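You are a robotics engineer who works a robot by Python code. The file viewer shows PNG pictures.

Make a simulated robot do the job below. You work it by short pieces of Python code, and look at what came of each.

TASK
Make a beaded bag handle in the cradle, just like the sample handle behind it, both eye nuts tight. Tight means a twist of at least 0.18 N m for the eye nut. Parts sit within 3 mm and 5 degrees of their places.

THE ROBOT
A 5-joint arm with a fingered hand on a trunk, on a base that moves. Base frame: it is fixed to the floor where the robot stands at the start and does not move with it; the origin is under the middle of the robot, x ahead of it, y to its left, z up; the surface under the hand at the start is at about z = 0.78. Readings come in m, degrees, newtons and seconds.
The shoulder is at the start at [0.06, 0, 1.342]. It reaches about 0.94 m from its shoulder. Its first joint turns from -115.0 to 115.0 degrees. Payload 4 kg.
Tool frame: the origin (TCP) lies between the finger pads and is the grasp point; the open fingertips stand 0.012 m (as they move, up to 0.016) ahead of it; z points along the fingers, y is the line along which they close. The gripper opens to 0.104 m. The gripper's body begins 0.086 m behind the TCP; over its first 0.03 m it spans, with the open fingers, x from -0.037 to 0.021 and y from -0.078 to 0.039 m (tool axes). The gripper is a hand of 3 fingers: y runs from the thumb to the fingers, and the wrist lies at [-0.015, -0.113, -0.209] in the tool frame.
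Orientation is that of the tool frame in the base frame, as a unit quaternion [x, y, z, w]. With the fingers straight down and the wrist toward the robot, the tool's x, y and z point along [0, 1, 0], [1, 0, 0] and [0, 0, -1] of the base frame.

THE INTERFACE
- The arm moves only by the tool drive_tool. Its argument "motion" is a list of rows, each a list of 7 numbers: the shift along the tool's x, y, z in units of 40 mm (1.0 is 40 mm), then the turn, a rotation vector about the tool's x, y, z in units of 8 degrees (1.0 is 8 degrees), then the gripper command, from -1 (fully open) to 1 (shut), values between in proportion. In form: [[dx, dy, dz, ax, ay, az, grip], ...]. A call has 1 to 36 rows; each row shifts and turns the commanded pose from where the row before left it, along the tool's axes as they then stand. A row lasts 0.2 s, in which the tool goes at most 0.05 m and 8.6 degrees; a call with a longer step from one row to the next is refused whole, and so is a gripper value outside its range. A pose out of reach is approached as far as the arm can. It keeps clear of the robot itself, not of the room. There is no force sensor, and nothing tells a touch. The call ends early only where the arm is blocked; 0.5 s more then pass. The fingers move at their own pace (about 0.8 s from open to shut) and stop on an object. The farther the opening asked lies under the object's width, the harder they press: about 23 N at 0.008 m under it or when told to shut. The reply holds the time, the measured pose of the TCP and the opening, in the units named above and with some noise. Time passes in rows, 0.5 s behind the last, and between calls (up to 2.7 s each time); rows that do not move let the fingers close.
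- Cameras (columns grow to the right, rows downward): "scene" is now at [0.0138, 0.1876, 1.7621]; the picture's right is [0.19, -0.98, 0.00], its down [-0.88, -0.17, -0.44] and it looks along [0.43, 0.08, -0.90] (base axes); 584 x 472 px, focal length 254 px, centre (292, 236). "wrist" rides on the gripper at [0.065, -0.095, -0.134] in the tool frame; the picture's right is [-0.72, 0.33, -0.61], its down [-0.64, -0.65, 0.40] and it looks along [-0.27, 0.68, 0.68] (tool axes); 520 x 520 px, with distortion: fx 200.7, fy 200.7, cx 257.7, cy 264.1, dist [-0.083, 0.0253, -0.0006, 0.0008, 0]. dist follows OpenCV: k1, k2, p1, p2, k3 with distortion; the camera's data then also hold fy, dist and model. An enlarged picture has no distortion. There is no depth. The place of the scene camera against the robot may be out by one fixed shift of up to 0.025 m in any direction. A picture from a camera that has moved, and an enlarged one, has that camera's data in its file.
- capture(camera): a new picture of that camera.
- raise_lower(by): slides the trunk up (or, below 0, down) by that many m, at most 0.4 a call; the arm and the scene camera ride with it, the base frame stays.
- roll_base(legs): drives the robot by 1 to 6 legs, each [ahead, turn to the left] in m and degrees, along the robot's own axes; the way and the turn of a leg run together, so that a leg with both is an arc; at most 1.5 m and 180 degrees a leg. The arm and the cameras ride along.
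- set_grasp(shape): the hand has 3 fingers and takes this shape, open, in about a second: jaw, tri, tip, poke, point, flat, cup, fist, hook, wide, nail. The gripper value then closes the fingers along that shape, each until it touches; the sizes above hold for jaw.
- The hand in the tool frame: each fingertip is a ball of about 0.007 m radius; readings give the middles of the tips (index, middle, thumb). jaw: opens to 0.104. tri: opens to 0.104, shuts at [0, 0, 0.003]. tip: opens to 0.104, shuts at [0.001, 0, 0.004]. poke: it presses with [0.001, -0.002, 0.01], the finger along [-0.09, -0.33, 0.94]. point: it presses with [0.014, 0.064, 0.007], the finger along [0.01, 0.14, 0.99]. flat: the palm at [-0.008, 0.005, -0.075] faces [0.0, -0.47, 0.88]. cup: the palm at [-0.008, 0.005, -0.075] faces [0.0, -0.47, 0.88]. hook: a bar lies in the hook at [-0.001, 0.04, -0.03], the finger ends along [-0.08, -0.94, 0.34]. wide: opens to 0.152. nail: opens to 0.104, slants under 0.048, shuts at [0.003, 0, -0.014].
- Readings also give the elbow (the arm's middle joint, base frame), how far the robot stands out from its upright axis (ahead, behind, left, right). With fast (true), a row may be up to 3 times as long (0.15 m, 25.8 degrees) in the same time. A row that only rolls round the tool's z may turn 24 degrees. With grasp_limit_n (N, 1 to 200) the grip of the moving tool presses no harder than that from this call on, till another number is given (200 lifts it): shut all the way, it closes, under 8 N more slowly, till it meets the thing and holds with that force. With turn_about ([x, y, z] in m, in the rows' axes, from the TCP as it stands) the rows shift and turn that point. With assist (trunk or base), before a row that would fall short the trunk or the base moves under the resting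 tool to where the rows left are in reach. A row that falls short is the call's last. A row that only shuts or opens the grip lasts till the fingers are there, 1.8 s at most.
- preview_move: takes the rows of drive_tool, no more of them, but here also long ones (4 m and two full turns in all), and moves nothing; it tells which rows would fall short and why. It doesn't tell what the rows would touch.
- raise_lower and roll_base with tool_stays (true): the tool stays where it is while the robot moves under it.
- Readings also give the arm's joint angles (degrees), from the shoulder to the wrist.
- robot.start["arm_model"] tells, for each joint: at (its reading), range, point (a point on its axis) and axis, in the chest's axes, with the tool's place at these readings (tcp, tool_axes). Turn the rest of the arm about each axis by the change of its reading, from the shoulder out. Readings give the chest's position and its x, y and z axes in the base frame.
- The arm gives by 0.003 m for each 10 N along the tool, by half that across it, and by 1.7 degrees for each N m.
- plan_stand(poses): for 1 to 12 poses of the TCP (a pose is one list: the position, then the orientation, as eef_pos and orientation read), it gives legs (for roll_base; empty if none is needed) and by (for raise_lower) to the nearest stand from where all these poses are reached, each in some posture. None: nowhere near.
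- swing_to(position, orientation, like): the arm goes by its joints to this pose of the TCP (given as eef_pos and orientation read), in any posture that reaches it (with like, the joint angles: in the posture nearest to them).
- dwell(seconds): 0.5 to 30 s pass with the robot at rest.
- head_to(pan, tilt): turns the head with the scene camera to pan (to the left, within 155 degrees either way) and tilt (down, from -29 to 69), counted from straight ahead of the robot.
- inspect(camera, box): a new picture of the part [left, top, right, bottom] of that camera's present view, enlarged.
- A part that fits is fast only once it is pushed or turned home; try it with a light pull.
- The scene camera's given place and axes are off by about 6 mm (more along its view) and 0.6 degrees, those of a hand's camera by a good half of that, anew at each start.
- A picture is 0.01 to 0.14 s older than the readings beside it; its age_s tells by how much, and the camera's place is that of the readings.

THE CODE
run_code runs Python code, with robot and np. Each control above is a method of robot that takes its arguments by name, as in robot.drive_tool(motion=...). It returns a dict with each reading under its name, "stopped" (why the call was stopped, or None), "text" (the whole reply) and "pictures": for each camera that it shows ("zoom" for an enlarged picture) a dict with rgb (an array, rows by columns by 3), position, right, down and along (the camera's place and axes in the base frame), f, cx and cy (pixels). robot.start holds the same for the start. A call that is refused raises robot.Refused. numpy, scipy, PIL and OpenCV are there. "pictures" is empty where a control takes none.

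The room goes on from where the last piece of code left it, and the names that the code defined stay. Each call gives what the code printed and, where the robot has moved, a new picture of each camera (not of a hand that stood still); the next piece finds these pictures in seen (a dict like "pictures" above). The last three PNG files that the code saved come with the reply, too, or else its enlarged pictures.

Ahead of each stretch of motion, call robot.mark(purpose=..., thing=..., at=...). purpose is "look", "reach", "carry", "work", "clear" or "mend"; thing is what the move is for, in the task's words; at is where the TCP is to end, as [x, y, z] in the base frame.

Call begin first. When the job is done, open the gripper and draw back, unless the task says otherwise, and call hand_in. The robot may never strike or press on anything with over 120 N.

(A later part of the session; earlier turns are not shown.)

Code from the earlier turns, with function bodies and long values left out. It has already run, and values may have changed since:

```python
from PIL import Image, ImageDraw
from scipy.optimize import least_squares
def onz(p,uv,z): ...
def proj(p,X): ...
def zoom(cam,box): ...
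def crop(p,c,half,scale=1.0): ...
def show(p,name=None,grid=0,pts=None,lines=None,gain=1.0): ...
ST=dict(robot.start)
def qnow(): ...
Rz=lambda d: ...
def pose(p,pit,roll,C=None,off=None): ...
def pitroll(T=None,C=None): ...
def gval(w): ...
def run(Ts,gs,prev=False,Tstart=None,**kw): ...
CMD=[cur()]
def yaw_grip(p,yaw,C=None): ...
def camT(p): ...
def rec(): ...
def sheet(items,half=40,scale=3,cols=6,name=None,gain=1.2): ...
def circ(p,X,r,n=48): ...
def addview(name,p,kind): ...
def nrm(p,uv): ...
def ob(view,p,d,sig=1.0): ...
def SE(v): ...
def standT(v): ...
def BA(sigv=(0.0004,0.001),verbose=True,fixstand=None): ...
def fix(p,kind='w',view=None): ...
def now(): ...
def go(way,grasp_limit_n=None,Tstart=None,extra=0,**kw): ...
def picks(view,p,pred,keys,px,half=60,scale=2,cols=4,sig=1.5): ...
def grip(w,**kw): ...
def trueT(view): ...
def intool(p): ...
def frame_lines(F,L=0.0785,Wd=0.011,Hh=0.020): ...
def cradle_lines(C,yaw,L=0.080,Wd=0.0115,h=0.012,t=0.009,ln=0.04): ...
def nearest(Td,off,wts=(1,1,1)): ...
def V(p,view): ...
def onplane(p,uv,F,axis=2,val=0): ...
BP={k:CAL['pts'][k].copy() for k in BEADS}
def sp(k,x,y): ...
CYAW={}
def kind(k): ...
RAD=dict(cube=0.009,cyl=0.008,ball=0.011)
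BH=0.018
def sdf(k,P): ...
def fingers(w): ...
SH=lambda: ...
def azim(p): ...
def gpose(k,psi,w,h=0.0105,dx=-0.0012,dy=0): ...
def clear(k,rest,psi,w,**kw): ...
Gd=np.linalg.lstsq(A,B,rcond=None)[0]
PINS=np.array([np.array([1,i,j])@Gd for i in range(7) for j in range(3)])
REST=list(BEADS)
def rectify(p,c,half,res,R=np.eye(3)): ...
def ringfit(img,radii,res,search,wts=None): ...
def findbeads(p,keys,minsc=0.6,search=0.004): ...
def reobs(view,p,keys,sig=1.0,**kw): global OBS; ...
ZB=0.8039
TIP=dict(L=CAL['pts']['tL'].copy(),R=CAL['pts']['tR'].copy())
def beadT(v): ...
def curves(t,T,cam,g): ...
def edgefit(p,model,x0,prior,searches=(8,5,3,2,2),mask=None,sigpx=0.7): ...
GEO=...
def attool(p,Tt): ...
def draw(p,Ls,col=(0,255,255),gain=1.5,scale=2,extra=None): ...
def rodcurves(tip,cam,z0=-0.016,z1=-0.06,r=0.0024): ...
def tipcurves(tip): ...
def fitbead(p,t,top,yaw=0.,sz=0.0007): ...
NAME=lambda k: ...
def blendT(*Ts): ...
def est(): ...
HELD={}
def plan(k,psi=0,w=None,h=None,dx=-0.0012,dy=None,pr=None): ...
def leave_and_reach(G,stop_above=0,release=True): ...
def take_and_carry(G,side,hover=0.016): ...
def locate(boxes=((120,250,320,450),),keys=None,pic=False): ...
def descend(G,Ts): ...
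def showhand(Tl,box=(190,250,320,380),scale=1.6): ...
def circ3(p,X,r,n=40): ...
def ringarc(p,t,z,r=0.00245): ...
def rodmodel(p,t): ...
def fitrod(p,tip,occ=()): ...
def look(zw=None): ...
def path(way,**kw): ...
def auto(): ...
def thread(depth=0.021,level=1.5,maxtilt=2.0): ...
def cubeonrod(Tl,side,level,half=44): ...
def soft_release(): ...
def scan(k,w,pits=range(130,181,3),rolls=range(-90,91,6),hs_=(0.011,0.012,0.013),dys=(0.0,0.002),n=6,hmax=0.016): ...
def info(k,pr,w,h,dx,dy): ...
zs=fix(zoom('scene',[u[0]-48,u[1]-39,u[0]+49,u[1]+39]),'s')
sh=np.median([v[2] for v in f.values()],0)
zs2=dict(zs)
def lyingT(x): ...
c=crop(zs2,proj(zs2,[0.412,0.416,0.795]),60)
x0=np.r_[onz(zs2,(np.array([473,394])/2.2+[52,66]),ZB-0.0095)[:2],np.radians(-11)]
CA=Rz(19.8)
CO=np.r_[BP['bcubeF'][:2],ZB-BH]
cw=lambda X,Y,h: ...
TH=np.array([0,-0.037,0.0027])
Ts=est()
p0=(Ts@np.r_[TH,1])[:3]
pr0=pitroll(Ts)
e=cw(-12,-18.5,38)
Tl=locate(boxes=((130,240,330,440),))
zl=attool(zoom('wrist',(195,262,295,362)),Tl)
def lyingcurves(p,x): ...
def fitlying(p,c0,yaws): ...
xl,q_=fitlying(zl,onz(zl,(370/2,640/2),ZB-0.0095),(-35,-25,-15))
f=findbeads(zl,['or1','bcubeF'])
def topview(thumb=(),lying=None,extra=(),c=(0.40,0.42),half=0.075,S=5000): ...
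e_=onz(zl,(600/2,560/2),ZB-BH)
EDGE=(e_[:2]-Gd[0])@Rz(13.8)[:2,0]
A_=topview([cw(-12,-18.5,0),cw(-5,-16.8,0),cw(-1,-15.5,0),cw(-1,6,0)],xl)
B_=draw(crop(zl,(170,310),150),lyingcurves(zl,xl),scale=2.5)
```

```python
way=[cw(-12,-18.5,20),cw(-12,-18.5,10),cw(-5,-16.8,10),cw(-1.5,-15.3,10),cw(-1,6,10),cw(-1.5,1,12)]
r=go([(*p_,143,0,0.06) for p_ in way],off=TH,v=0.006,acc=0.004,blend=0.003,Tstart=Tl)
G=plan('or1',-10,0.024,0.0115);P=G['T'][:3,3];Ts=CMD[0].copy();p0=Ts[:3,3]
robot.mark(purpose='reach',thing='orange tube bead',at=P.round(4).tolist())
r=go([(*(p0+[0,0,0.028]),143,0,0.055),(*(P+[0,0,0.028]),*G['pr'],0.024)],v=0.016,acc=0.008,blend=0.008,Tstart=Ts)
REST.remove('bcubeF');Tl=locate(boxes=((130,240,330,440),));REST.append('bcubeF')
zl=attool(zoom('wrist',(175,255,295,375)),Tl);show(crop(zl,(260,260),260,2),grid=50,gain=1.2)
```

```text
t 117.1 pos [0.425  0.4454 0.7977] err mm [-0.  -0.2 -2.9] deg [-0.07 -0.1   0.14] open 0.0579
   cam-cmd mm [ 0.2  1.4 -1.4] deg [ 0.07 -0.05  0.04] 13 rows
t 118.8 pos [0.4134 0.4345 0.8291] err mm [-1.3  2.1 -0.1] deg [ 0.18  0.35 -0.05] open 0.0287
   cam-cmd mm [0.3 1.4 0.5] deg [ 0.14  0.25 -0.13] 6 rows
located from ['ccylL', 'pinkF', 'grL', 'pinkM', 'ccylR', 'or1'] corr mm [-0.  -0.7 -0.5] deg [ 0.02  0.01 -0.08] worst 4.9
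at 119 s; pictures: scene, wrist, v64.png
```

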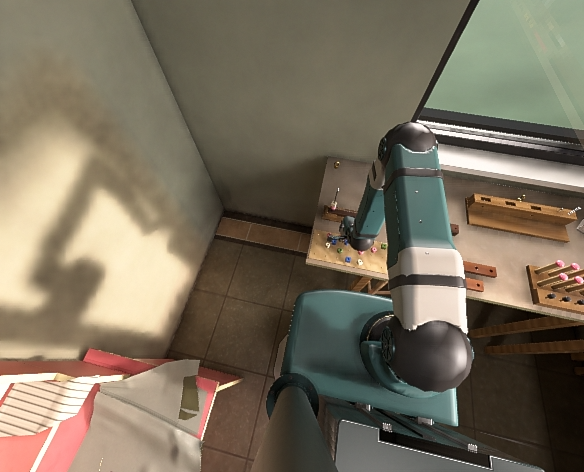

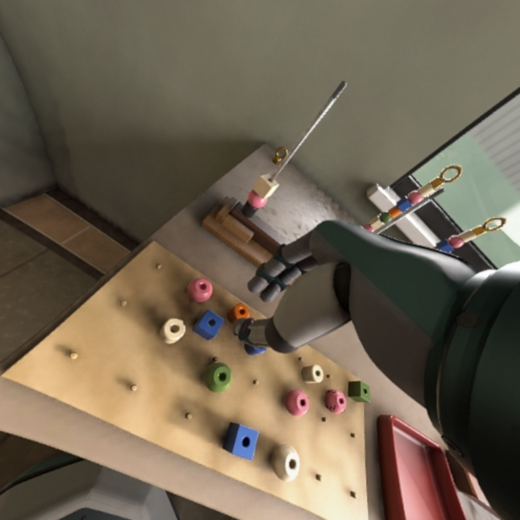

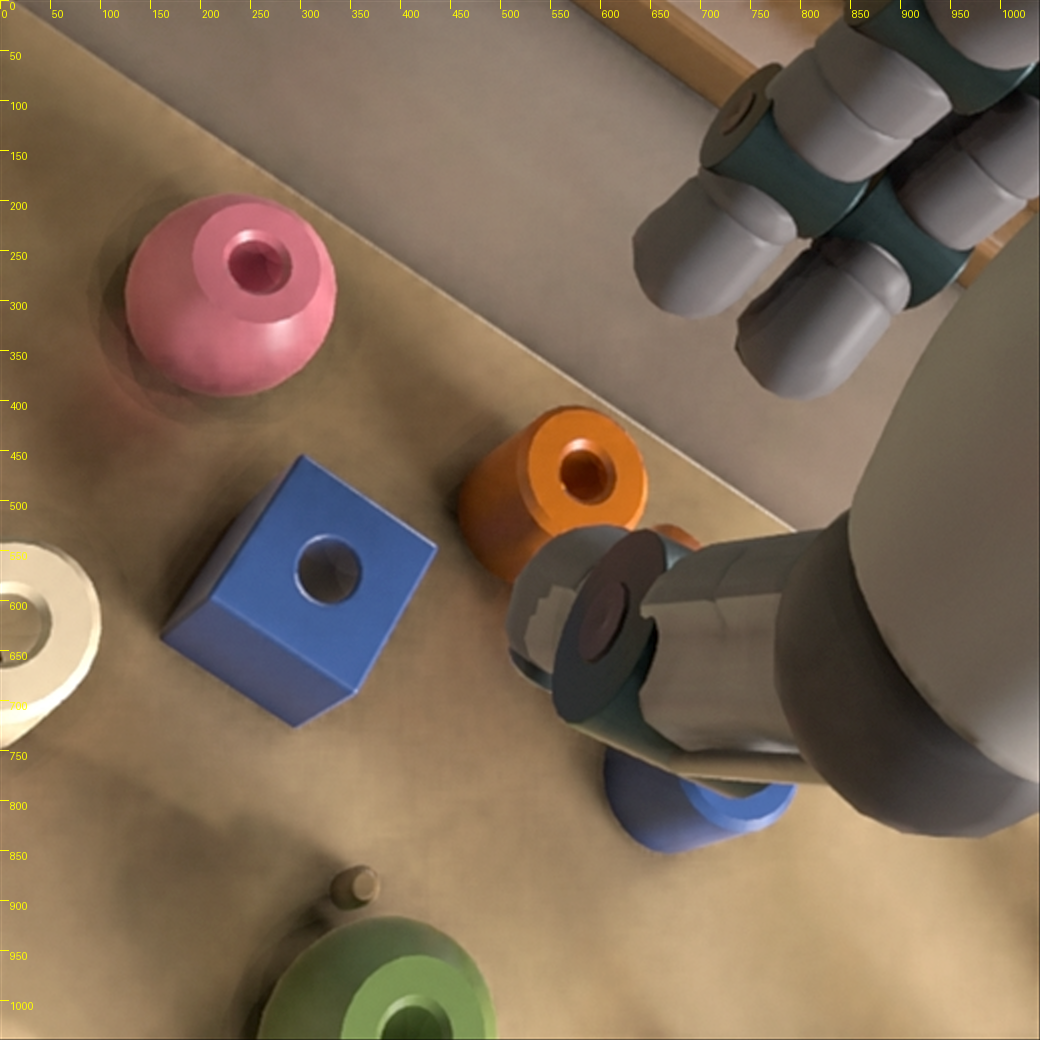

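```python
def refit(p,k,uv=None,yaws=(0,)):
    t=kind(k);top=BP[k].copy() if uv is None else onz(p,uv,BP[k][2]);best=None;model=lambda x:curves(t,beadT(x),p['position'],GEO[t])
    for y in yaws:
        x0=np.r_[top,0,0,np.radians(y)];x,q_=edgefit(p,model,x0,lambda x:np.r_[(x[2]-top[2])/0.0001,x[3:5]/0.005,(x[5]-x0[5])/0.2])
        if best is None or q_>best[1]: best=(x,q_)
    x,q_=best;print(k,'fit',round(q_,2),'moved',((x[:2]-BP[k][:2])*1e3).round(1),'yaw',np.degrees(x[5]).round(1));BP[k][:2]=x[:2]
    if t=='cube': CYAW[k]=np.degrees(x[5])
refit(zl,'bcubeF',(329/2,569/2),(0,10,20,30));refit(zl,'or1')
xg=xl.copy();xg[:2]+=0.004*np.array([np.cos(xl[2]),np.sin(xl[2])])
G=plan('or1',-8,0.024,0.0115,-0.0012,0.0025);print(G['info']);T=G['T'];Pf=(fingers(0.024)@T[:3,:3].T+T[:3,3])[[0,4,8]]
A_=topview(Pf,xg);B_=draw(crop(zl,(310,290),125),lyingcurves(zl,xg),scale=3,extra=curves('cyl',beadT(np.r_[BP['bcyl'],0,0,0]),zl['position'],GEO['cyl']));show(np.hstack([A_,B_]))
```

```text
bcubeF fit 0.88 moved [-4.6 16.9] yaw 12.5
or1 fit 0.72 moved [0.5 0.6] yaw -0.0
or1 pr [142.6   9.2] clear 3.7 (bcubeF) own 3.0 pin 11.9 board 3.6
at 119 s; pictures: v65.png
```

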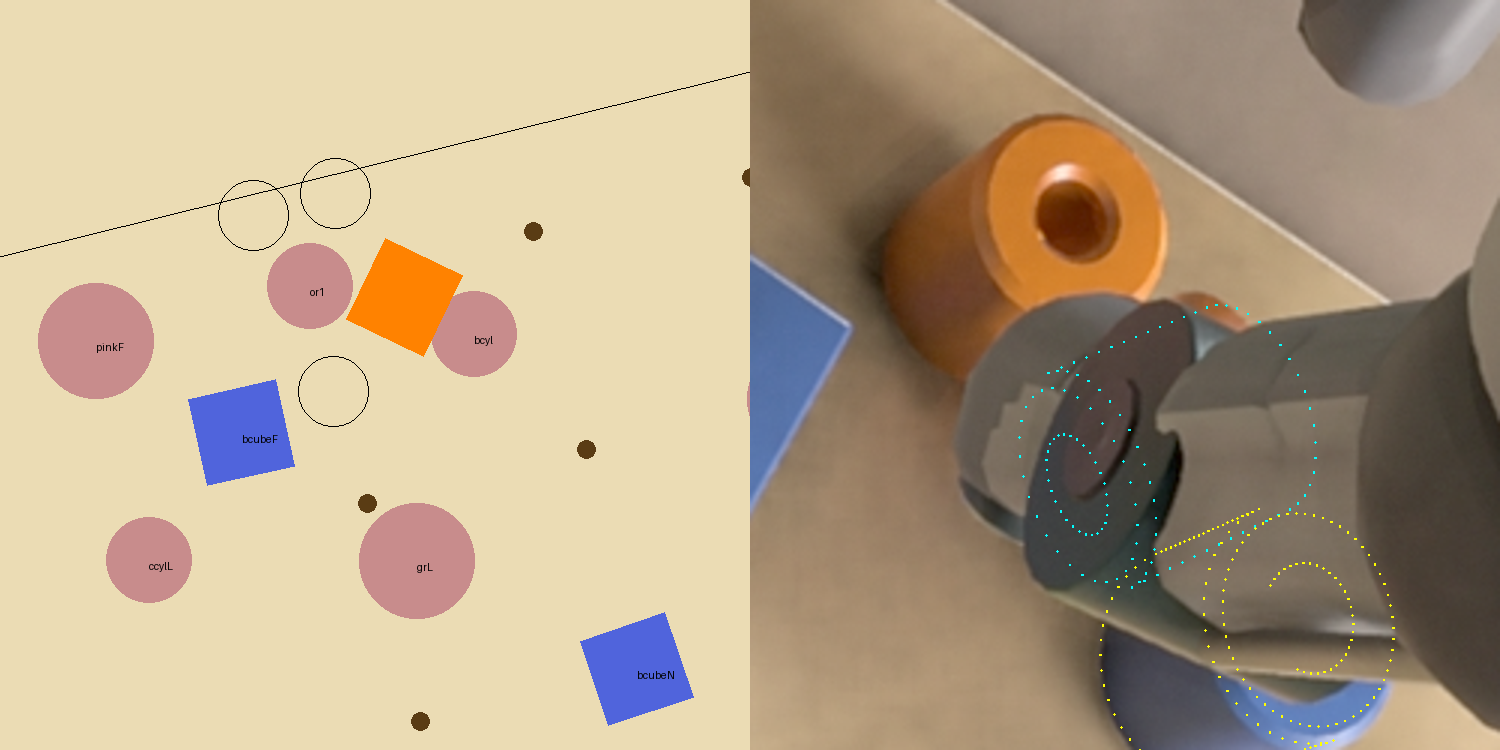

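```python
def take(G,check=True):
    r=grip(0.0,grasp_limit_n=8);f=np.array(r['fingertips']);ok=f[0,1]-f[1,1]<0.0085 and r['opening']>0.005
    print('grip ok',ok);return ok
def carry(G,side,hover=0.016):
    k=G['k'];pr=G['pr'];Ts=CMD[0].copy()
    b0=BP[k].copy();b0[2]=ZB-BH;BOT=(np.linalg.inv(Ts)@np.r_[b0,1])[:3];tp=TIP[side]
    HELD.clear();HELD.update(k=k,t=G['t'],BOT=BOT,side=side,R=Ts[:3,:3].T.copy());REST.remove(k)
    robot.mark(purpose='carry',thing=NAME(k)+' onto the '+dict(L='left',R='right')[side]+' rod',at=(tp+[0,0,-0.007]).round(4).tolist())
    dr=(tp-b0)*[1,1,0];dr/=np.linalg.norm(dr)
    r=go([(*(b0+[0,0,0.04]),*pr,0),(*(tp-dr*0.05+[0,0,hover+0.004]),*pr,0),(*(tp+[0,0,hover]),*pr,0)],off=BOT,v=0.038,acc=0.012,vend=0.007,blend=0.02,Tstart=Ts)
    print(r['fingertips']);look()
G=plan('or1',-6,0.024,0.011,-0.0015,0.0025);print(G['info']);descend(G,Tl)
if take(G): carry(G,'R');auto()
```

```text
or1 pr [142.8   6.9] clear 4.2 (bcubeF) own 3.1 pin 11.7 board 3.3
t 120.3 pos [0.4143 0.4339 0.7997] err mm [-0.8  0.5 -1. ] deg [ 0.3  -0.1  -0.03] open 0.025
   cam-cmd mm [ 1.   0.9 -0.4] deg [ 0.29 -0.22 -0.05] 6 rows
t 121.4 open 0.0096 [[0.0062, 0.0109, 0.004], [-0.0107, 0.0094, 0.004], [-0.0008, -0.0151, 0.0024]] [0.4142, 0.4337, 0.7997]
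grip ok True
t 124.3 pos [0.5417 0.3922 0.999 ] err mm [-2.5  1.8 -0.9] deg [ 0.09 -0.13  0.14] open 0.0091
   cam-cmd mm [-0.8  1.7 -0. ] deg [ 0.17 -0.26  0.18] 12 rows
[[0.0055, 0.0101, 0.0033], [-0.0107, 0.0094, 0.004], [0.0002, -0.0137, 0.0031]]
fit 0.76 top-pred [ 0.1 -1.7  0.6] tilt,yaw [ 0.2  2.9 -0. ] bottom in tool [-3.8  1.4 14.6] | rod 0.9 [0.3 0.1 0. ]
tilt 2.9 pr [142.7   6.9] -> [139.9   5.5] tilt 0.0 yaw err -12.9
t 126.3 pos [0.5422 0.393  0.9634] err mm [-2.4  0.8  0.6] deg [ 0.2   0.01 -0.06] open 0.0074
   cam-cmd mm [-0.4  0.5  0.9] deg [ 0.23 -0.13 -0.08] 8 rows
after: fit 0.69 moved mm [-1.1  0.1  0.3] deg [ 1.7 -0.9 -0. ] yaw 1.2
threaded: True
at 126 s; pictures: scene, wrist, v66.png, v67.png
```

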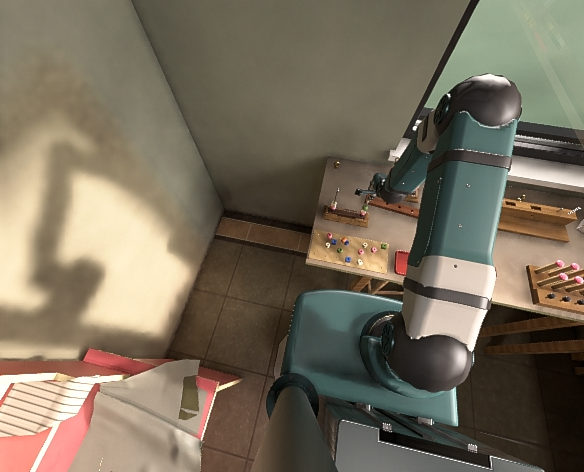

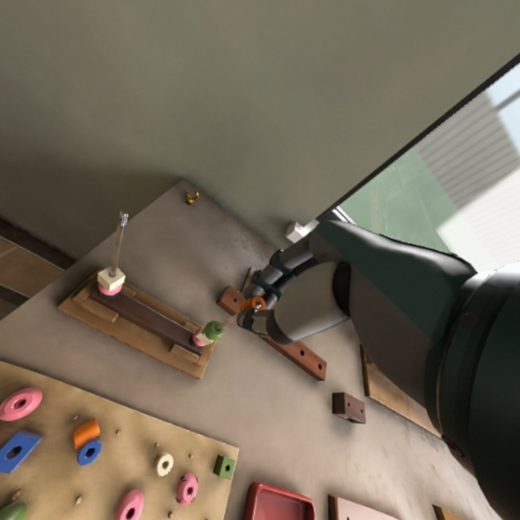

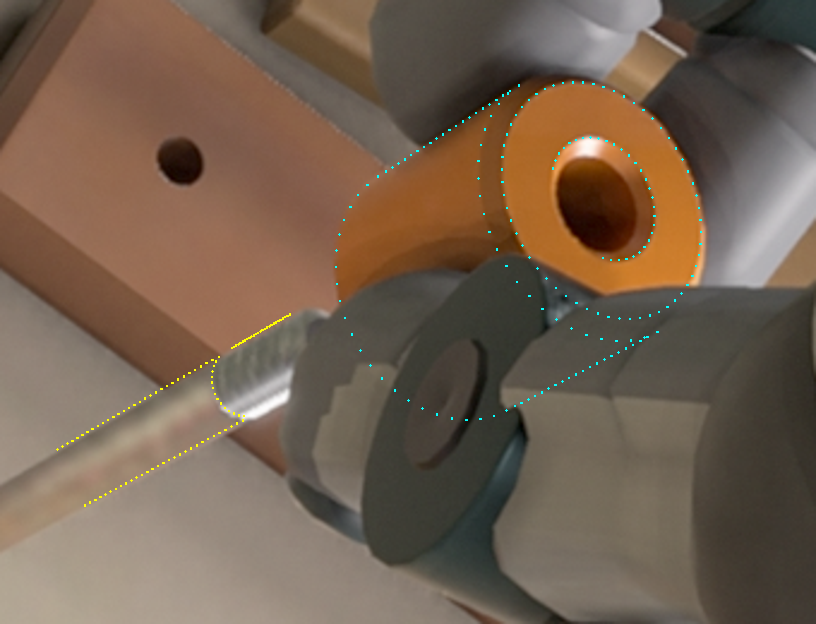

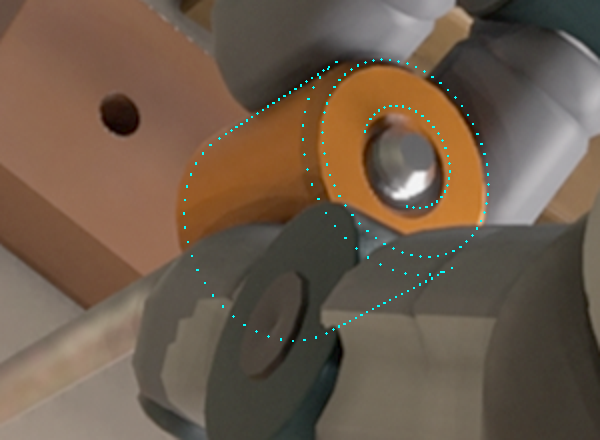

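```python
Tl=locate(boxes=((0,380,140,520),(110,380,250,520)),keys=['pinkF','bcubeF','ccylR','pinkM','crack','gcube'])
zl=attool(zoom('wrist',(45,400,131,486)),Tl);refit(zl,'bcyl')
xl,q_=fitlying(zl,xg,(-35,-25,-15));print(xl[:2],np.degrees(xl[2]),q_);show(draw(zl,lyingcurves(zl,xl),scale=1.4))
G=plan('bcubeN',7,0.028,0.0115,-0.001,0.001);leave_and_reach(G)
if take(G): carry(G,'R')
```

```text
located from ['pinkF', 'bcubeF', 'pinkM', 'ccylR', 'pinkM', 'crack', 'gcube'] corr mm [-0.4 -0.2 -0.3] deg [-0.06 -0.02 -0.05] worst 1.2
bcyl fit 0.94 moved [-0.4 -0.6] yaw -0.0
[0.4152 0.414 ] -23.92031634153072 0.890625
bcubeN pr [142.8  -7.7] clear 11.2 (grL) own 3.0 pin 14.2 board 3.9
t 127.5 open 0.0243 [[0.0054, 0.0193, 0.0039], [-0.0113, 0.0201, 0.0047], [-0.0007, -0.0209, 0.0023]] [0.5422, 0.3931, 0.9635]
t 131.1 pos [0.3377 0.3676 0.7979] err mm [-2.  -0.8 -3.1] deg [-0.09  0.12 -0.12] open 0.0263
   cam-cmd mm [ 0.6 -1.9 -0.7] deg [ 0.01 -0.03 -0.18] 15 rows
t 132.2 open 0.0133 [[0.0062, 0.0137, 0.0037], [-0.0112, 0.0125, 0.0043], [-0.0001, -0.0134, 0.0032]] [0.3377, 0.3677, 0.798]
grip ok True
t 135.3 pos [0.5454 0.3891 0.9986] err mm [-0.1 -1.3 -1.6] deg [ 0.18 -0.19 -0.15] open 0.0117
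   cam-cmd mm [-0.4  0.7  1.5] deg [ 0.17 -0.31 -0.13] 13 rows
[[0.0062, 0.0137, 0.0037], [-0.0109, 0.0109, 0.0031], [-0.001, -0.0129, 0.0024]]
fit 0.69 top-pred [1.8 2.3 0.6] tilt,yaw [-1.1  1.1 28.7] bottom in tool [ 1.2  3.  15.2] | rod 0.92 [0.3 1.4 0. ]
at 135 s; pictures: scene, wrist, v68.png, v69.png
```

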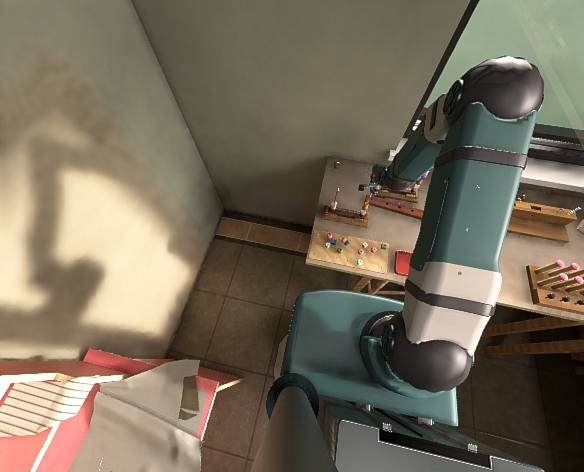

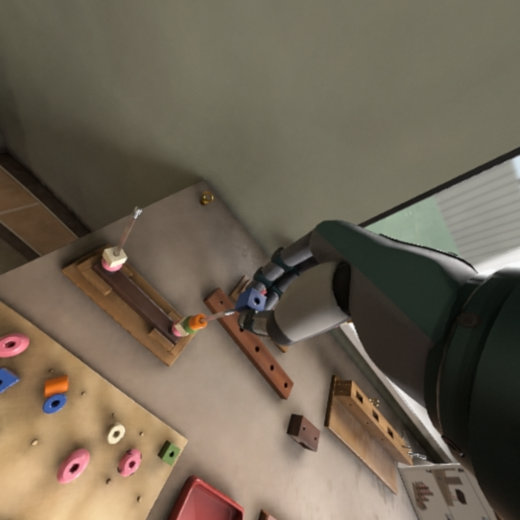

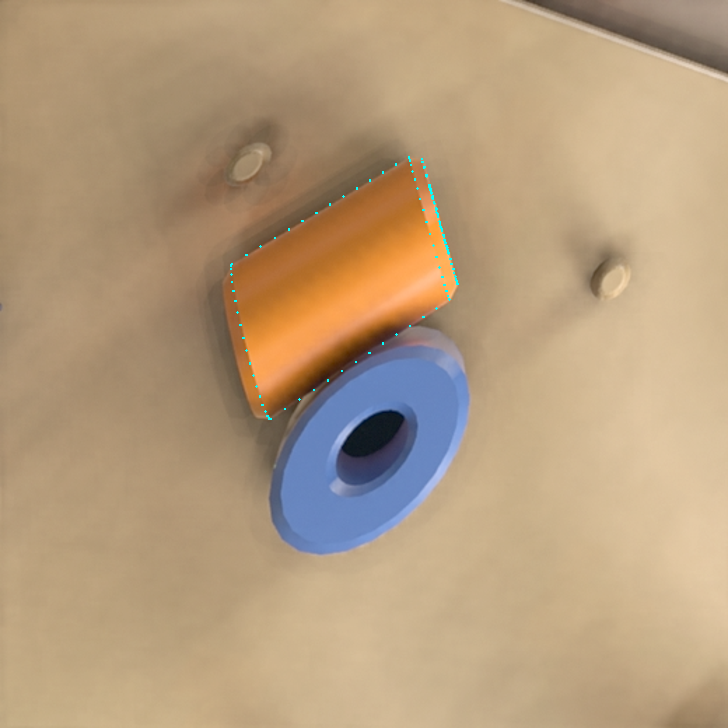

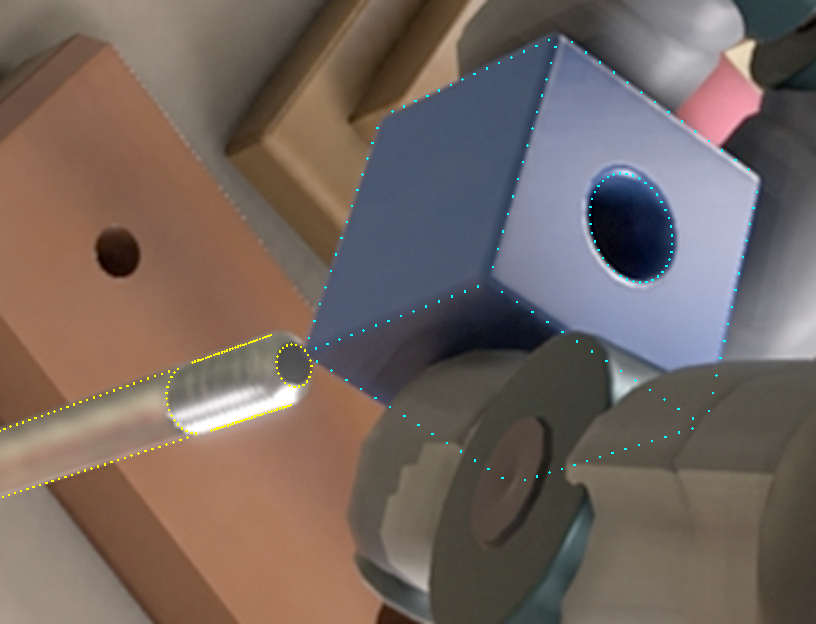

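```python
def thread_cube(depth=0.0628,maxtilt=1.5):
    Tt,B,tip=HELD['Tt'],HELD['B'],HELD['tip'];t='cube'
    Bt=np.linalg.inv(Tt)@B;off=(Bt@[0,0,-BH/2,1])[:3];RB=lambda v:pose(tip,v[0],v[1],off=off)[0][:3,:3]@Bt[:3,:3]
    yerr=lambda R:(np.degrees(np.arctan2(R[1,0],R[0,0]))-14.1+45)%90-45
    for wy in (1,0.8,0.6,0.45,0.3,0.2,0.1,0):
        pr=least_squares(lambda v:np.r_[np.degrees(RB(v)[:2,2]),wy*yerr(RB(v))],pitroll(Tt)).x
        if np.degrees(np.arccos(min(1,RB(pr)[2,2])))<=maxtilt: break
    pr2=least_squares(lambda v:np.r_[np.degrees(RB(v)[:2,2]),6*yerr(RB(v))],pr).x
    print(pr.round(1),yerr(RB(pr)).round(1),'->',pr2.round(1),'tilt',np.degrees(np.arccos(RB(pr2)[2,2])).round(1))
    sh=RB(pr)[:,2]*[1,1,0]*0.009;c=tip+[0,0,BH/2]
    r=go([(*(c+sh+[0,0,0.006]),*pr,0),(*(c+sh-[0,0,0.004]),*pr,0),(*(c-[0,0,0.022]),*pr,0),(*(c-[0,0,0.035]),*pr,0),(*(c-[0,0,depth]),*pr2,0)],off=off,v=0.007,w=3.5,acc=0.004,blend=0.003,Tstart=Tt)
    zw=zoom('wrist',[215,255,301,341]);T2=est();p=attool(zw,T2);B2=T2@Bt;best=None;model=lambda x:curves(t,beadT(x),p['position'],GEO[t])
    for dy_ in(-8,0,8):
        for f_ in(0.3,1):
            x0=np.r_[B2[:3,3],f_*np.arctan2(-B2[1,2],B2[2,2]),f_*np.arctan2(B2[0,2],B2[2,2]),np.arctan2(B2[1,0],B2[0,0])+np.radians(dy_)]
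            x,q_=edgefit(p,model,x0,lambda x:np.r_[(x[:3]-x0[:3])/0.002,(x[3:]-x0[3:])/0.2],searches=(8,5,3,2))
            if best is None or q_>best[1]: best=(x,q_)
    x,q_=best;print('after: fit',round(q_,2),'top',x[:3],'tilt,yaw',np.degrees(x[3:]).round(1));show(draw(p,model(x),gain=1.4,scale=1.6))
thread_cube()
```

```text
[141.3  -4.2] 11.5 -> [142.3   9.1] tilt 9.6
t 138.3 pos [0.5417 0.3875 0.9198] err mm [-2.3 -2.  -1.6] deg [-0.23  0.16  0.03] open 0.0132
   cam-cmd mm [-1.1 -1.6 -1.2] deg [-0.03  0.07  0.03] 13 rows
after: fit 0.54 top [0.5459 0.3897 0.925 ] tilt,yaw [ 5.7  1.5 12.5]
at 138 s; pictures: scene, wrist, v70.png
```

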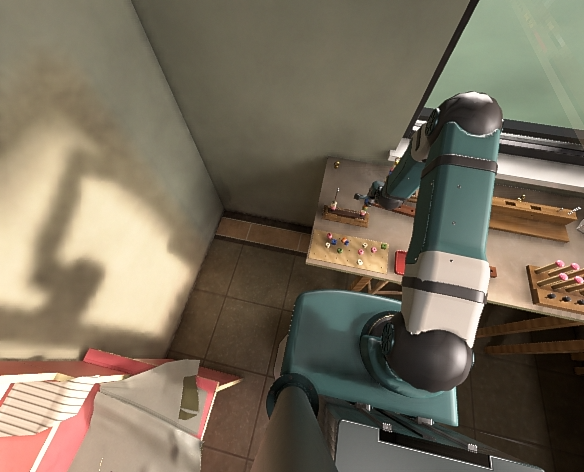

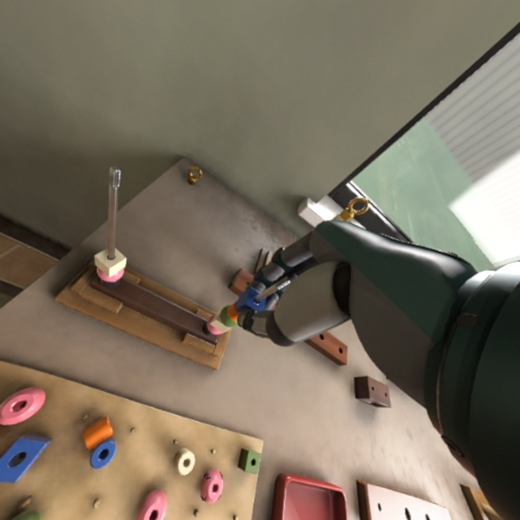

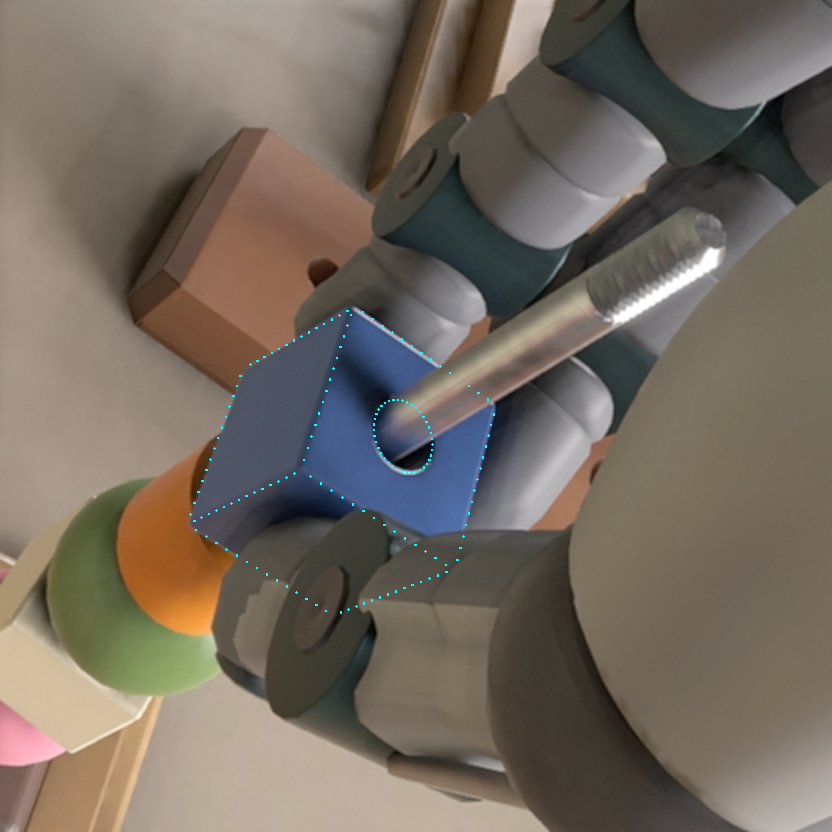

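```python
soft_release();cubeonrod(est(),'R',6)
for psi in(0,5,10,15): print(psi,plan('pinkF',psi)['info'],'|',plan('ccylL',psi)['info'])
for psi in(0,-10,-15,-20): print(psi,plan('pinkM',psi)['info'],'|',plan('ccylR',-psi)['info'])
for psi in(0,-10,10): print(psi,plan('grL',psi)['info'])
```

```text
t 140.0
cube R 6 fit 0.43 off [-0.3  0.7  0.8] yaw 20.5
0 pinkF pr [143.   0.] clear 2.0 (bcubeF) own 3.3 pin 13.9 board 3.0 | ccylL pr [143.   0.] clear 3.4 (bcubeF) own 3.0 pin 11.0 board 4.0
5 pinkF pr [142.9  -5.7] clear 0.2 (bcubeF) own 3.3 pin 13.8 board 2.6 | ccylL pr [142.9  -5.6] clear 5.0 (bcubeF) own 3.0 pin 10.9 board 3.6
10 pinkF pr [142.5 -11.4] clear -1.6 (bcubeF) own 3.2 pin 13.6 board 2.1 | ccylL pr [142.5 -11.3] clear 6.7 (bcubeF) own 3.0 pin 10.7 board 3.1
15 pinkF pr [141.7 -17.1] clear -3.3 (bcubeF) own 3.2 pin 13.5 board 1.7 | ccylL pr [141.8 -16.9] clear 8.1 (pinkF) own 3.0 pin 10.6 board 2.7
0 pinkM pr [143.   0.] clear -3.8 (ccylR) own 3.3 pin 13.0 board 3.0 | ccylR pr [143.   0.] clear -1.9 (pinkM) own 3.0 pin 3.4 board 4.0
-10 pinkM pr [142.5  11.3] clear -1.8 (ccylR) own 3.3 pin 13.5 board 1.8 | ccylR pr [142.5 -11.3] clear 0.5 (pinkM) own 3.0 pin 0.6 board 3.1
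-15 pinkM pr [141.7  17.1] clear -0.0 (ccylR) own 3.3 pin 13.7 board 1.2 | ccylR pr [141.8 -17. ] clear 1.9 (pinkM) own 3.0 pin -0.6 board 2.7
-20 pinkM pr [140.7  23. ] clear -0.9 (ccylR) own 3.4 pin 13.7 board 0.6 | ccylR pr [140.8 -22.7] clear 3.4 (pinkM) own 2.9 pin -1.7 board 2.2
0 grL pr [143.   0.] clear 1.6 (bcubeF) own 3.3 pin 0.8 board 3.0
-10 grL pr [142.5  11.3] clear 5.3 (bcyl) own 3.3 pin 1.7 board 1.8
10 grL pr [142.5 -11.2] clear -0.8 (bcubeF) own 3.2 pin 1.0 board 2.1
at 140 s; pictures: scene, wrist, v71.png
```

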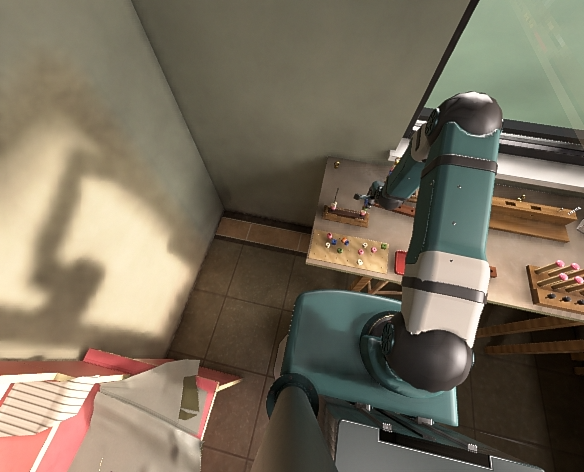

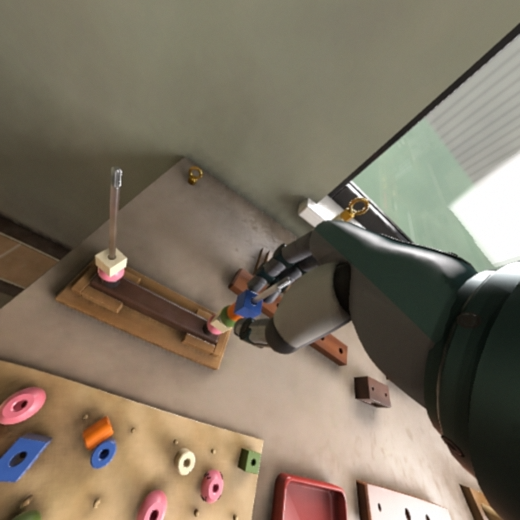

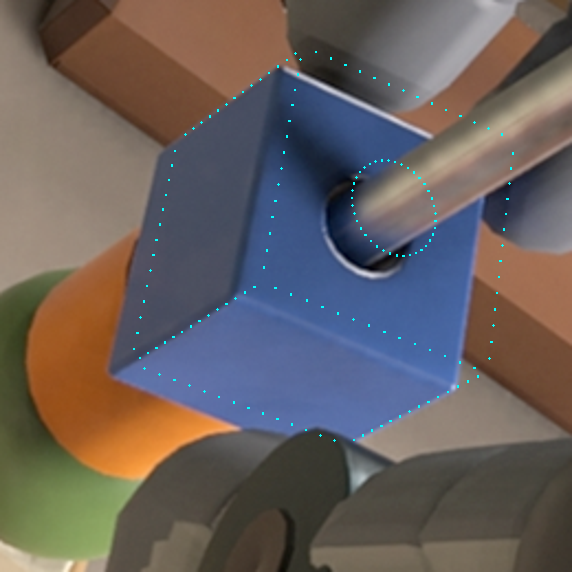

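```python
def cubeonrod(Tl,side,level,half=44,z=None,showit=True,yaws=range(-15,46,10)):
    base=np.r_[TIP[side][:2],0.815+0.018*level]
    if z is None:
        w=attool(robot.capture(camera='wrist')['pictures']['wrist'],Tl);u=proj(w,base-[0,0,0.009])
        u=np.clip(u,half,520-half);z=attool(zoom('wrist',[u[0]-half,u[1]-half,u[0]+half,u[1]+half]),Tl)
    best=None;model=lambda x:curves('cube',beadT(x),z['position'],GEO['cube'])
    for y0 in yaws:
        for dz in(0,-0.002):
            x0=np.r_[base+[0,0,dz],0,0,np.radians(y0)];x,q_=edgefit(z,model,x0,lambda x:np.r_[(x[:3]-x0[:3])/0.002,x[3:5]/0.01,(x[5]-x0[5])/0.2],searches=(9,5,3,2))
            if best is None or q_>best[1]: best=(x,q_)
    x,q_=best;print('cube',side,level,'fit',round(q_,2),'off',((x[:3]-base)*1e3).round(1),'yaw',np.degrees(x[5]).round(1))
    im=draw(crop(z,proj(z,base-[0,0,0.012]),110),model(x),scale=2.2,gain=1.3)
    if showit: show(im)
    return x,im
Tl=est();a=cubeonrod(Tl,'R',6,showit=False);b=cubeonrod(Tl,'L',3,showit=False);show(np.hstack([a[1],b[1]]))
```

```text
cube R 6 fit 0.73 off [-0.6  0.9 -2.2] yaw 20.6
cube L 3 fit 0.81 off [ 0.2  1.6 -0.3] yaw -1.2
at 140 s; pictures: v72.png
```

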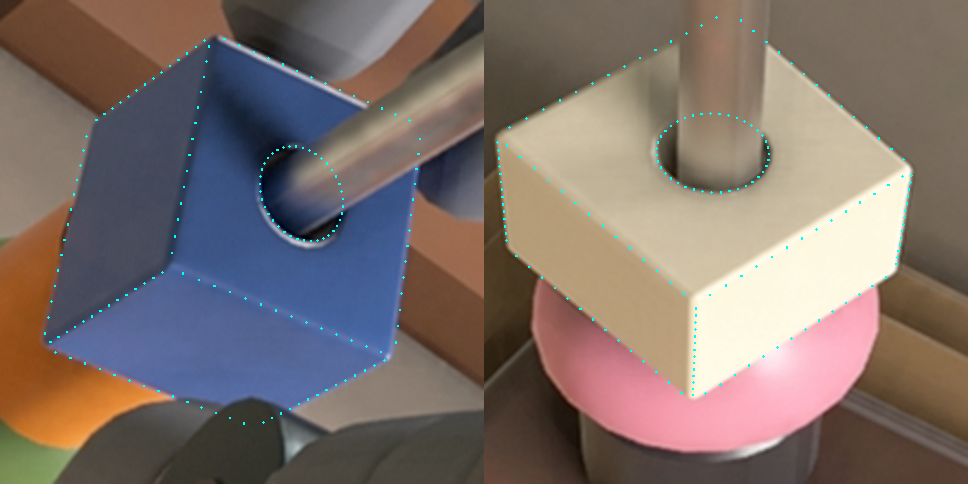

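```python
G=plan('pinkF',-4,0.029,0.010,-0.0015,0.0015);leave_and_reach(G,stop_above=0.026,release=False)
Tl=locate(boxes=((130,260,330,460),));descend(G,Tl)
if take(G): carry(G,'R');auto()
```

```text
pinkF pr [142.9   4.6] clear 4.0 (bcubeF) own 3.4 pin 14.1 board 2.5
t 143.1 pos [0.4048 0.4759 0.8226] err mm [-0.1 -0.5 -3.1] deg [ 0.1   0.16 -0.22] open 0.03
   cam-cmd mm [ 1.8 -0.4 -0.9] deg [ 0.15  0.11 -0.24] 14 rows
located from ['ccylL', 'pinkF', 'grL', 'bcyl', 'pinkM', 'bcubeF'] corr mm [-0.1 -1.4 -0.7] deg [-0.01 -0.04 -0.07] worst 1.8
t 144.3 pos [0.4044 0.4769 0.7999] err mm [-0.5  0.5  0.2] deg [-0.11  0.02  0.2 ] open 0.03
   cam-cmd mm [ 0.6  0.7 -0.5] deg [-0.03  0.11  0.22] 5 rows
t 145.4 open 0.0162 [[0.0062, 0.0152, 0.004], [-0.0109, 0.011, 0.0041], [-0.0013, -0.0202, 0.0031]] [0.4048, 0.4769, 0.8001]
grip ok True
t 148.6 pos [0.544  0.393  0.9997] err mm [-1.2  2.4  0.9] deg [-0.16  0.05  0.53] open 0.0148
   cam-cmd mm [-0.1  2.6  1.1] deg [-0.09 -0.01  0.4 ] 12 rows
[[0.0056, 0.0137, 0.0041], [-0.0109, 0.011, 0.0041], [0.0001, -0.0168, 0.0023]]
fit 0.88 top-pred [-1.5  0.8  0.5] tilt,yaw [-0.7 -3.4  0. ] bottom in tool [-1.3  1.2 13.9] | rod 0.88 [-1.5  0.6  0. ]
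tilt 3.5 pr [143.    4.5] -> [146.1   7.1] tilt 0.0 yaw err -16.5
t 150.4 pos [0.5435 0.3898 0.9619] err mm [-1.4 -0.7 -0.2] deg [ 0.1  -0.24  0.05] open 0.0153
   cam-cmd mm [-1.2  0.4  0.6] deg [ 0.16 -0.37  0.04] 8 rows
after: fit 0.81 moved mm [ 0.5 -0.4  0. ] deg [ 0.1  0.4 -0. ] yaw -2.4
threaded: True
at 150 s; pictures: scene, wrist, v73.png, v74.png
```

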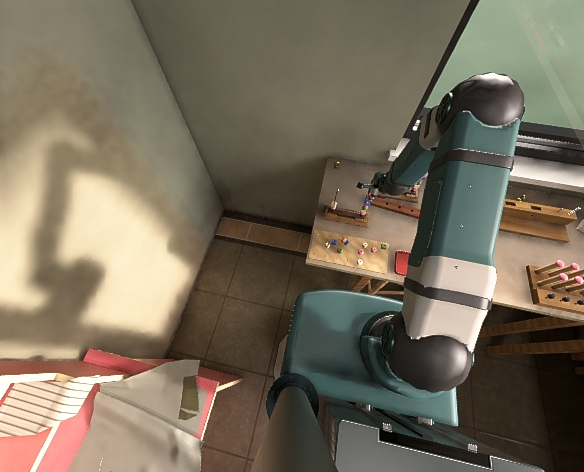

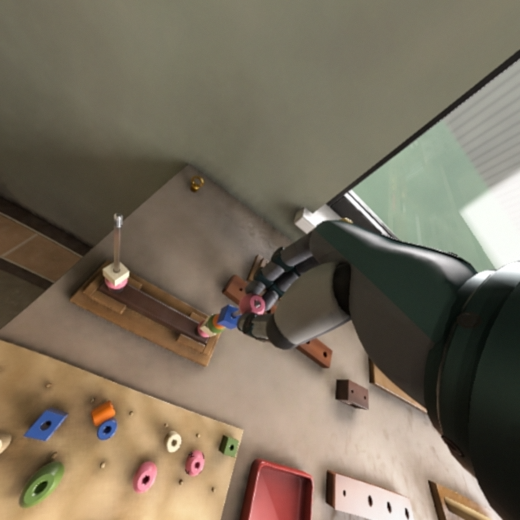

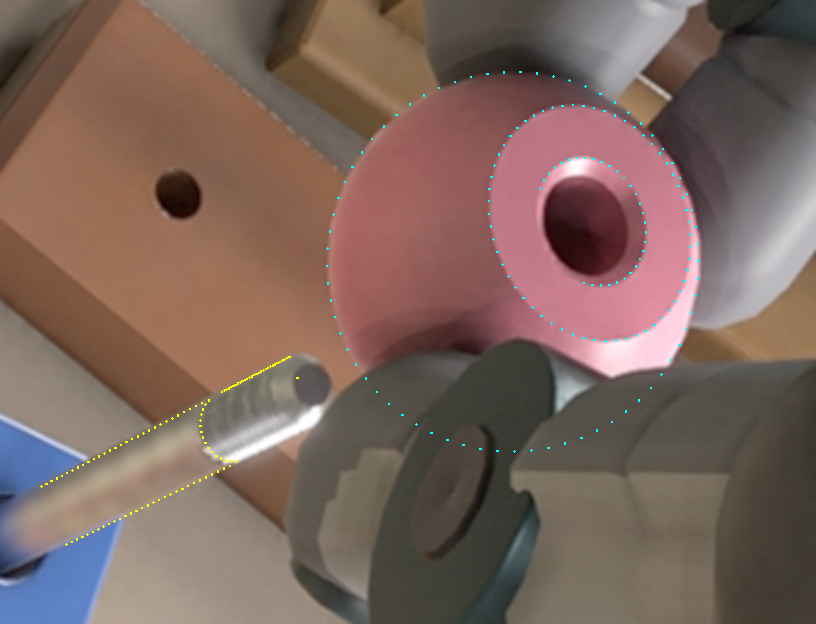

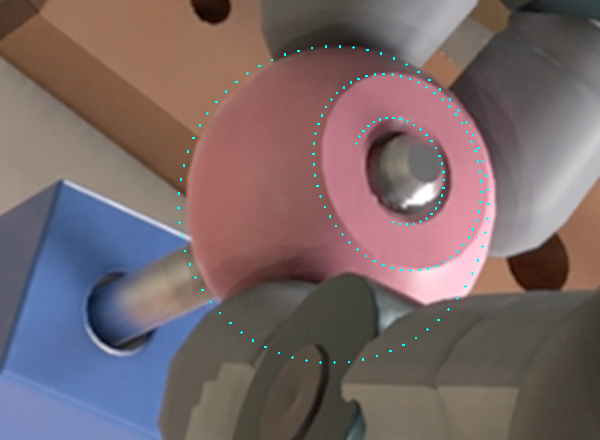

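```python
for psi in(3,6):
    for w_,dy_ in((0.022,0.001),(0.021,0.0005)): print(plan('ccylR',psi,w_,0.0115,-0.0012,dy_)['info'])
G=plan('ccylR',5,0.022,0.0115,-0.0012,0.0008);leave_and_reach(G,stop_above=0.026)
Tl=locate(boxes=((130,260,330,460),));print(ST['fingertips']);descend(G,Tl)
if take(G):
    carry(G,'R')
    q1,q2=HELD['q']
    if q1>0.55 and q2>0.8 and HELD['B'][2,2]>0.99: print(thread(depth=0.0255))
```

```text
ccylR pr [142.9  -3.4] clear 0.6 (pinkM) own 3.5 pin 3.1 board 4.2
ccylR pr [142.9  -3.4] clear 1.3 (pinkM) own 3.0 pin 3.1 board 4.2
ccylR pr [142.8  -6.8] clear 1.2 (pinkM) own 3.5 pin 2.3 board 4.0
ccylR pr [142.8  -6.8] clear 1.8 (pinkM) own 3.0 pin 2.3 board 4.0
ccylR pr [142.9  -5.6] clear 1.1 (pinkM) own 3.6 pin 2.6 board 4.1
t 151.5 open 0.0315 [[0.0055, 0.0227, 0.0039], [-0.0107, 0.0229, 0.0034], [-0.0003, -0.0241, 0.0033]] [0.5436, 0.3898, 0.9622]
t 154.6 pos [0.4279 0.3278 0.8271] err mm [-1.8 -2.2  0.1] deg [-0.02 -0.05 -0.21] open 0.0235
   cam-cmd mm [ 0.5 -1.   1.5] deg [ 0.05 -0.1  -0.19] 13 rows
located from ['pinkM', 'cball', 'ccylR'] corr mm [ 0.  -1.4 -0. ] deg [-0.01 -0.02 -0.08] worst 0.4
[[0.0054, 0.0182, 0.0042], [-0.0107, 0.018, 0.0046], [-0.001, -0.0185, 0.0028]]
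t 155.9 pos [0.4284 0.3303 0.8003] err mm [-1.3  0.3 -0.7] deg [-0.05  0.13  0.45] open 0.0235
   cam-cmd mm [-0.1  1.4 -0.2] deg [-0.06  0.01  0.26] 5 rows
t 157.2 open 0.0101 [[0.0062, 0.0103, 0.0031], [-0.0113, 0.0103, 0.0038], [0.0002, -0.0128, 0.0019]] [0.4282, 0.3303, 0.8003]
grip ok True
t 160.1 pos [0.544  0.392  0.9982] err mm [-1.7  1.3 -2. ] deg [ 0.12 -0.06  0.22] open 0.0083
   cam-cmd mm [-0.5  2.9 -1.3] deg [ 0.11 -0.01  0.19] 12 rows
[[0.0069, 0.0087, 0.0043], [-0.0113, 0.0104, 0.0042], [0.0002, -0.0128, 0.0019]]
fit 0.7 top-pred [ 1.7 -1.8 -0.1] tilt,yaw [-1.7  2.6  0. ] bottom in tool [-2.9  0.8 16.1] | rod 0.92 [-0.5 -0.9  0. ]
tilt 3.1 pr [142.9  -5.6] -> [139.9  -4.1] tilt 0.0 yaw err -15.4
t 161.9 pos [0.5427 0.3932 0.9592] err mm [-1.   1.5 -0.3] deg [-0.11  0.19  0.35] open 0.0095
   cam-cmd mm [0.1 0.5 0.1] deg [-0.08  0.05  0.24] 8 rows
after: fit 0.59 moved mm [-1.   0.6  0.7] deg [-1.8 -1.2  0. ] yaw -1.2
True
at 162 s; pictures: scene, wrist, v75.png, v76.png
```

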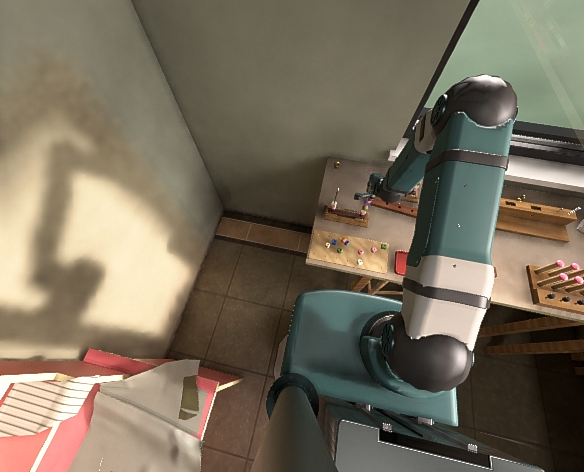

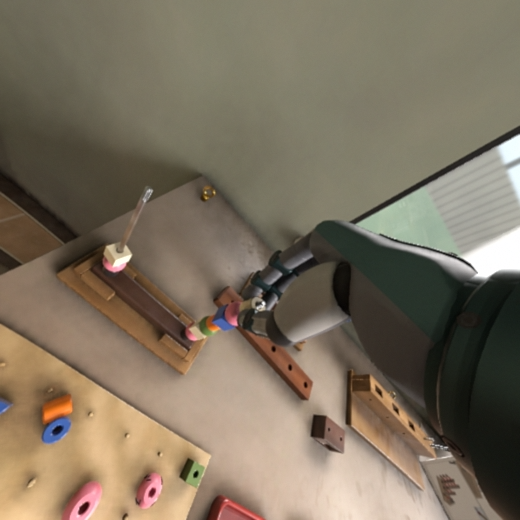

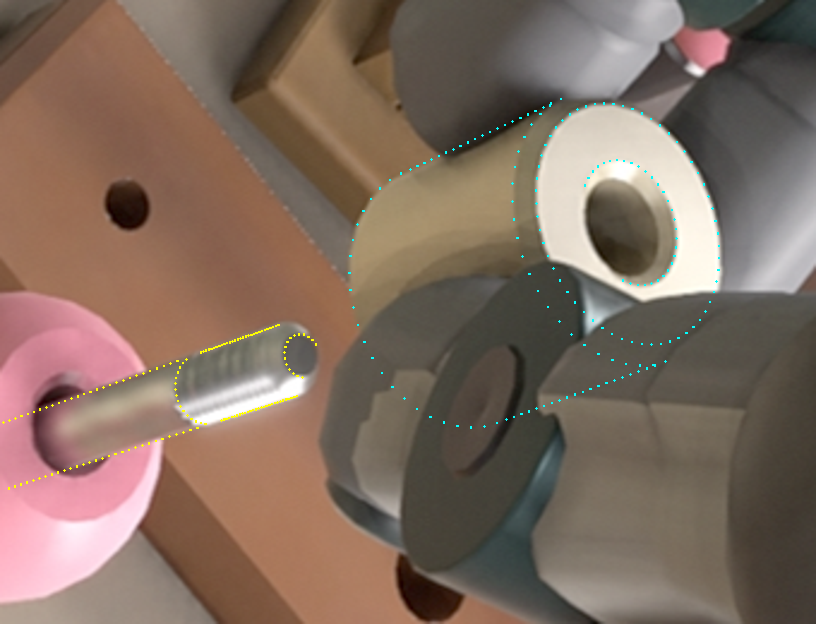

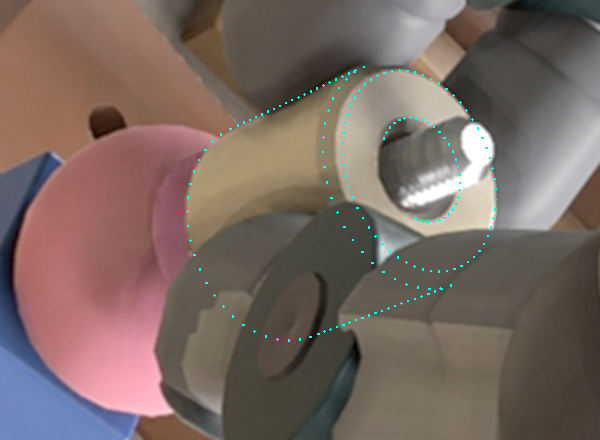

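```python
for psi in(-5,-8):
    for h_ in(0.0105,0.011): print(plan('grL',psi,None,h_)['info'])
G=plan('grL',-7,0.029,0.0108,-0.0015,0.002);leave_and_reach(G,stop_above=0.026)
Tl=locate(boxes=((130,240,330,440),));descend(G,Tl)
if take(G): carry(G,'L');auto()
```

```text
grL pr [142.9   5.6] clear 3.8 (bcubeF) own 3.3 pin 1.5 board 2.9
grL pr [142.9   5.6] clear 3.9 (bcubeF) own 3.4 pin 1.9 board 3.4
grL pr [142.7   9. ] clear 5.0 (bcubeF) own 3.4 pin 1.9 board 2.6
grL pr [142.7   9. ] clear 5.0 (bcubeF) own 3.4 pin 2.3 board 3.1
grL pr [142.7   7.9] clear 4.5 (bcubeF) own 3.0 pin 1.7 board 3.0
t 162.9 open 0.0273 [[0.0054, 0.0206, 0.0041], [-0.011, 0.0204, 0.0037], [-0.0009, -0.0222, 0.0032]] [0.5426, 0.3931, 0.9592]
t 166.0 pos [0.3598 0.4121 0.8247] err mm [-0.8  0.  -1.8] deg [-0.05  0.1   0.07] open 0.0282
   cam-cmd mm [-0.7  0.1 -0.2] deg [-0.07  0.14  0.03] 14 rows
located from ['ccylL', 'grL', 'cball', 'bcubeF'] corr mm [ 0.1 -1.1 -0.5] deg [-0.02  0.05  0.12] worst 1.8
t 167.5 pos [0.3599 0.4105 0.8004] err mm [-0.7 -1.6 -0.1] deg [-0.04  0.1   0.07] open 0.0282
   cam-cmd mm [ 0.8 -1.2  0. ] deg [ 0.    0.06 -0.09] 5 rows
t 168.7 open 0.0179 [[0.0052, 0.0168, 0.004], [-0.0109, 0.0129, 0.004], [0.0002, -0.0145, 0.0024]] [0.36, 0.4105, 0.8008]
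grip ok True
t 171.7 pos [0.5149 0.5114 0.9993] err mm [ 0.5  1.  -0.6] deg [ 0.22  0.12 -0.33] open 0.0152
   cam-cmd mm [0.8 2.  0. ] deg [ 0.28  0.11 -0.2 ] 13 rows
[[0.0056, 0.0164, 0.0043], [-0.0112, 0.0116, 0.0033], [0.0014, -0.0152, 0.0029]]
fit 0.82 top-pred [-0.1  2.3 -0.7] tilt,yaw [-0.1 -0.4 -0. ] bottom in tool [-0.5  2.8 16.1] | rod 0.92 [-0.2  0.9  0. ]
tilt 0.4 pr [142.7   8.1] -> [142.7   8.1] tilt 0.4 yaw err -14.3
t 173.6 pos [0.514  0.5095 0.9637] err mm [-0.2  0.5 -0.6] deg [ 0.11 -0.08 -0.02] open 0.0152
   cam-cmd mm [ 0.7  0.2 -0.4] deg [ 0.1  -0.07 -0.02] 8 rows
after: fit 0.8 moved mm [ 0.2 -0.  -0.3] deg [ 0.2 -0.2 -0. ] yaw -0.2
threaded: True
at 174 s; pictures: scene, wrist, v77.png, v78.png
```

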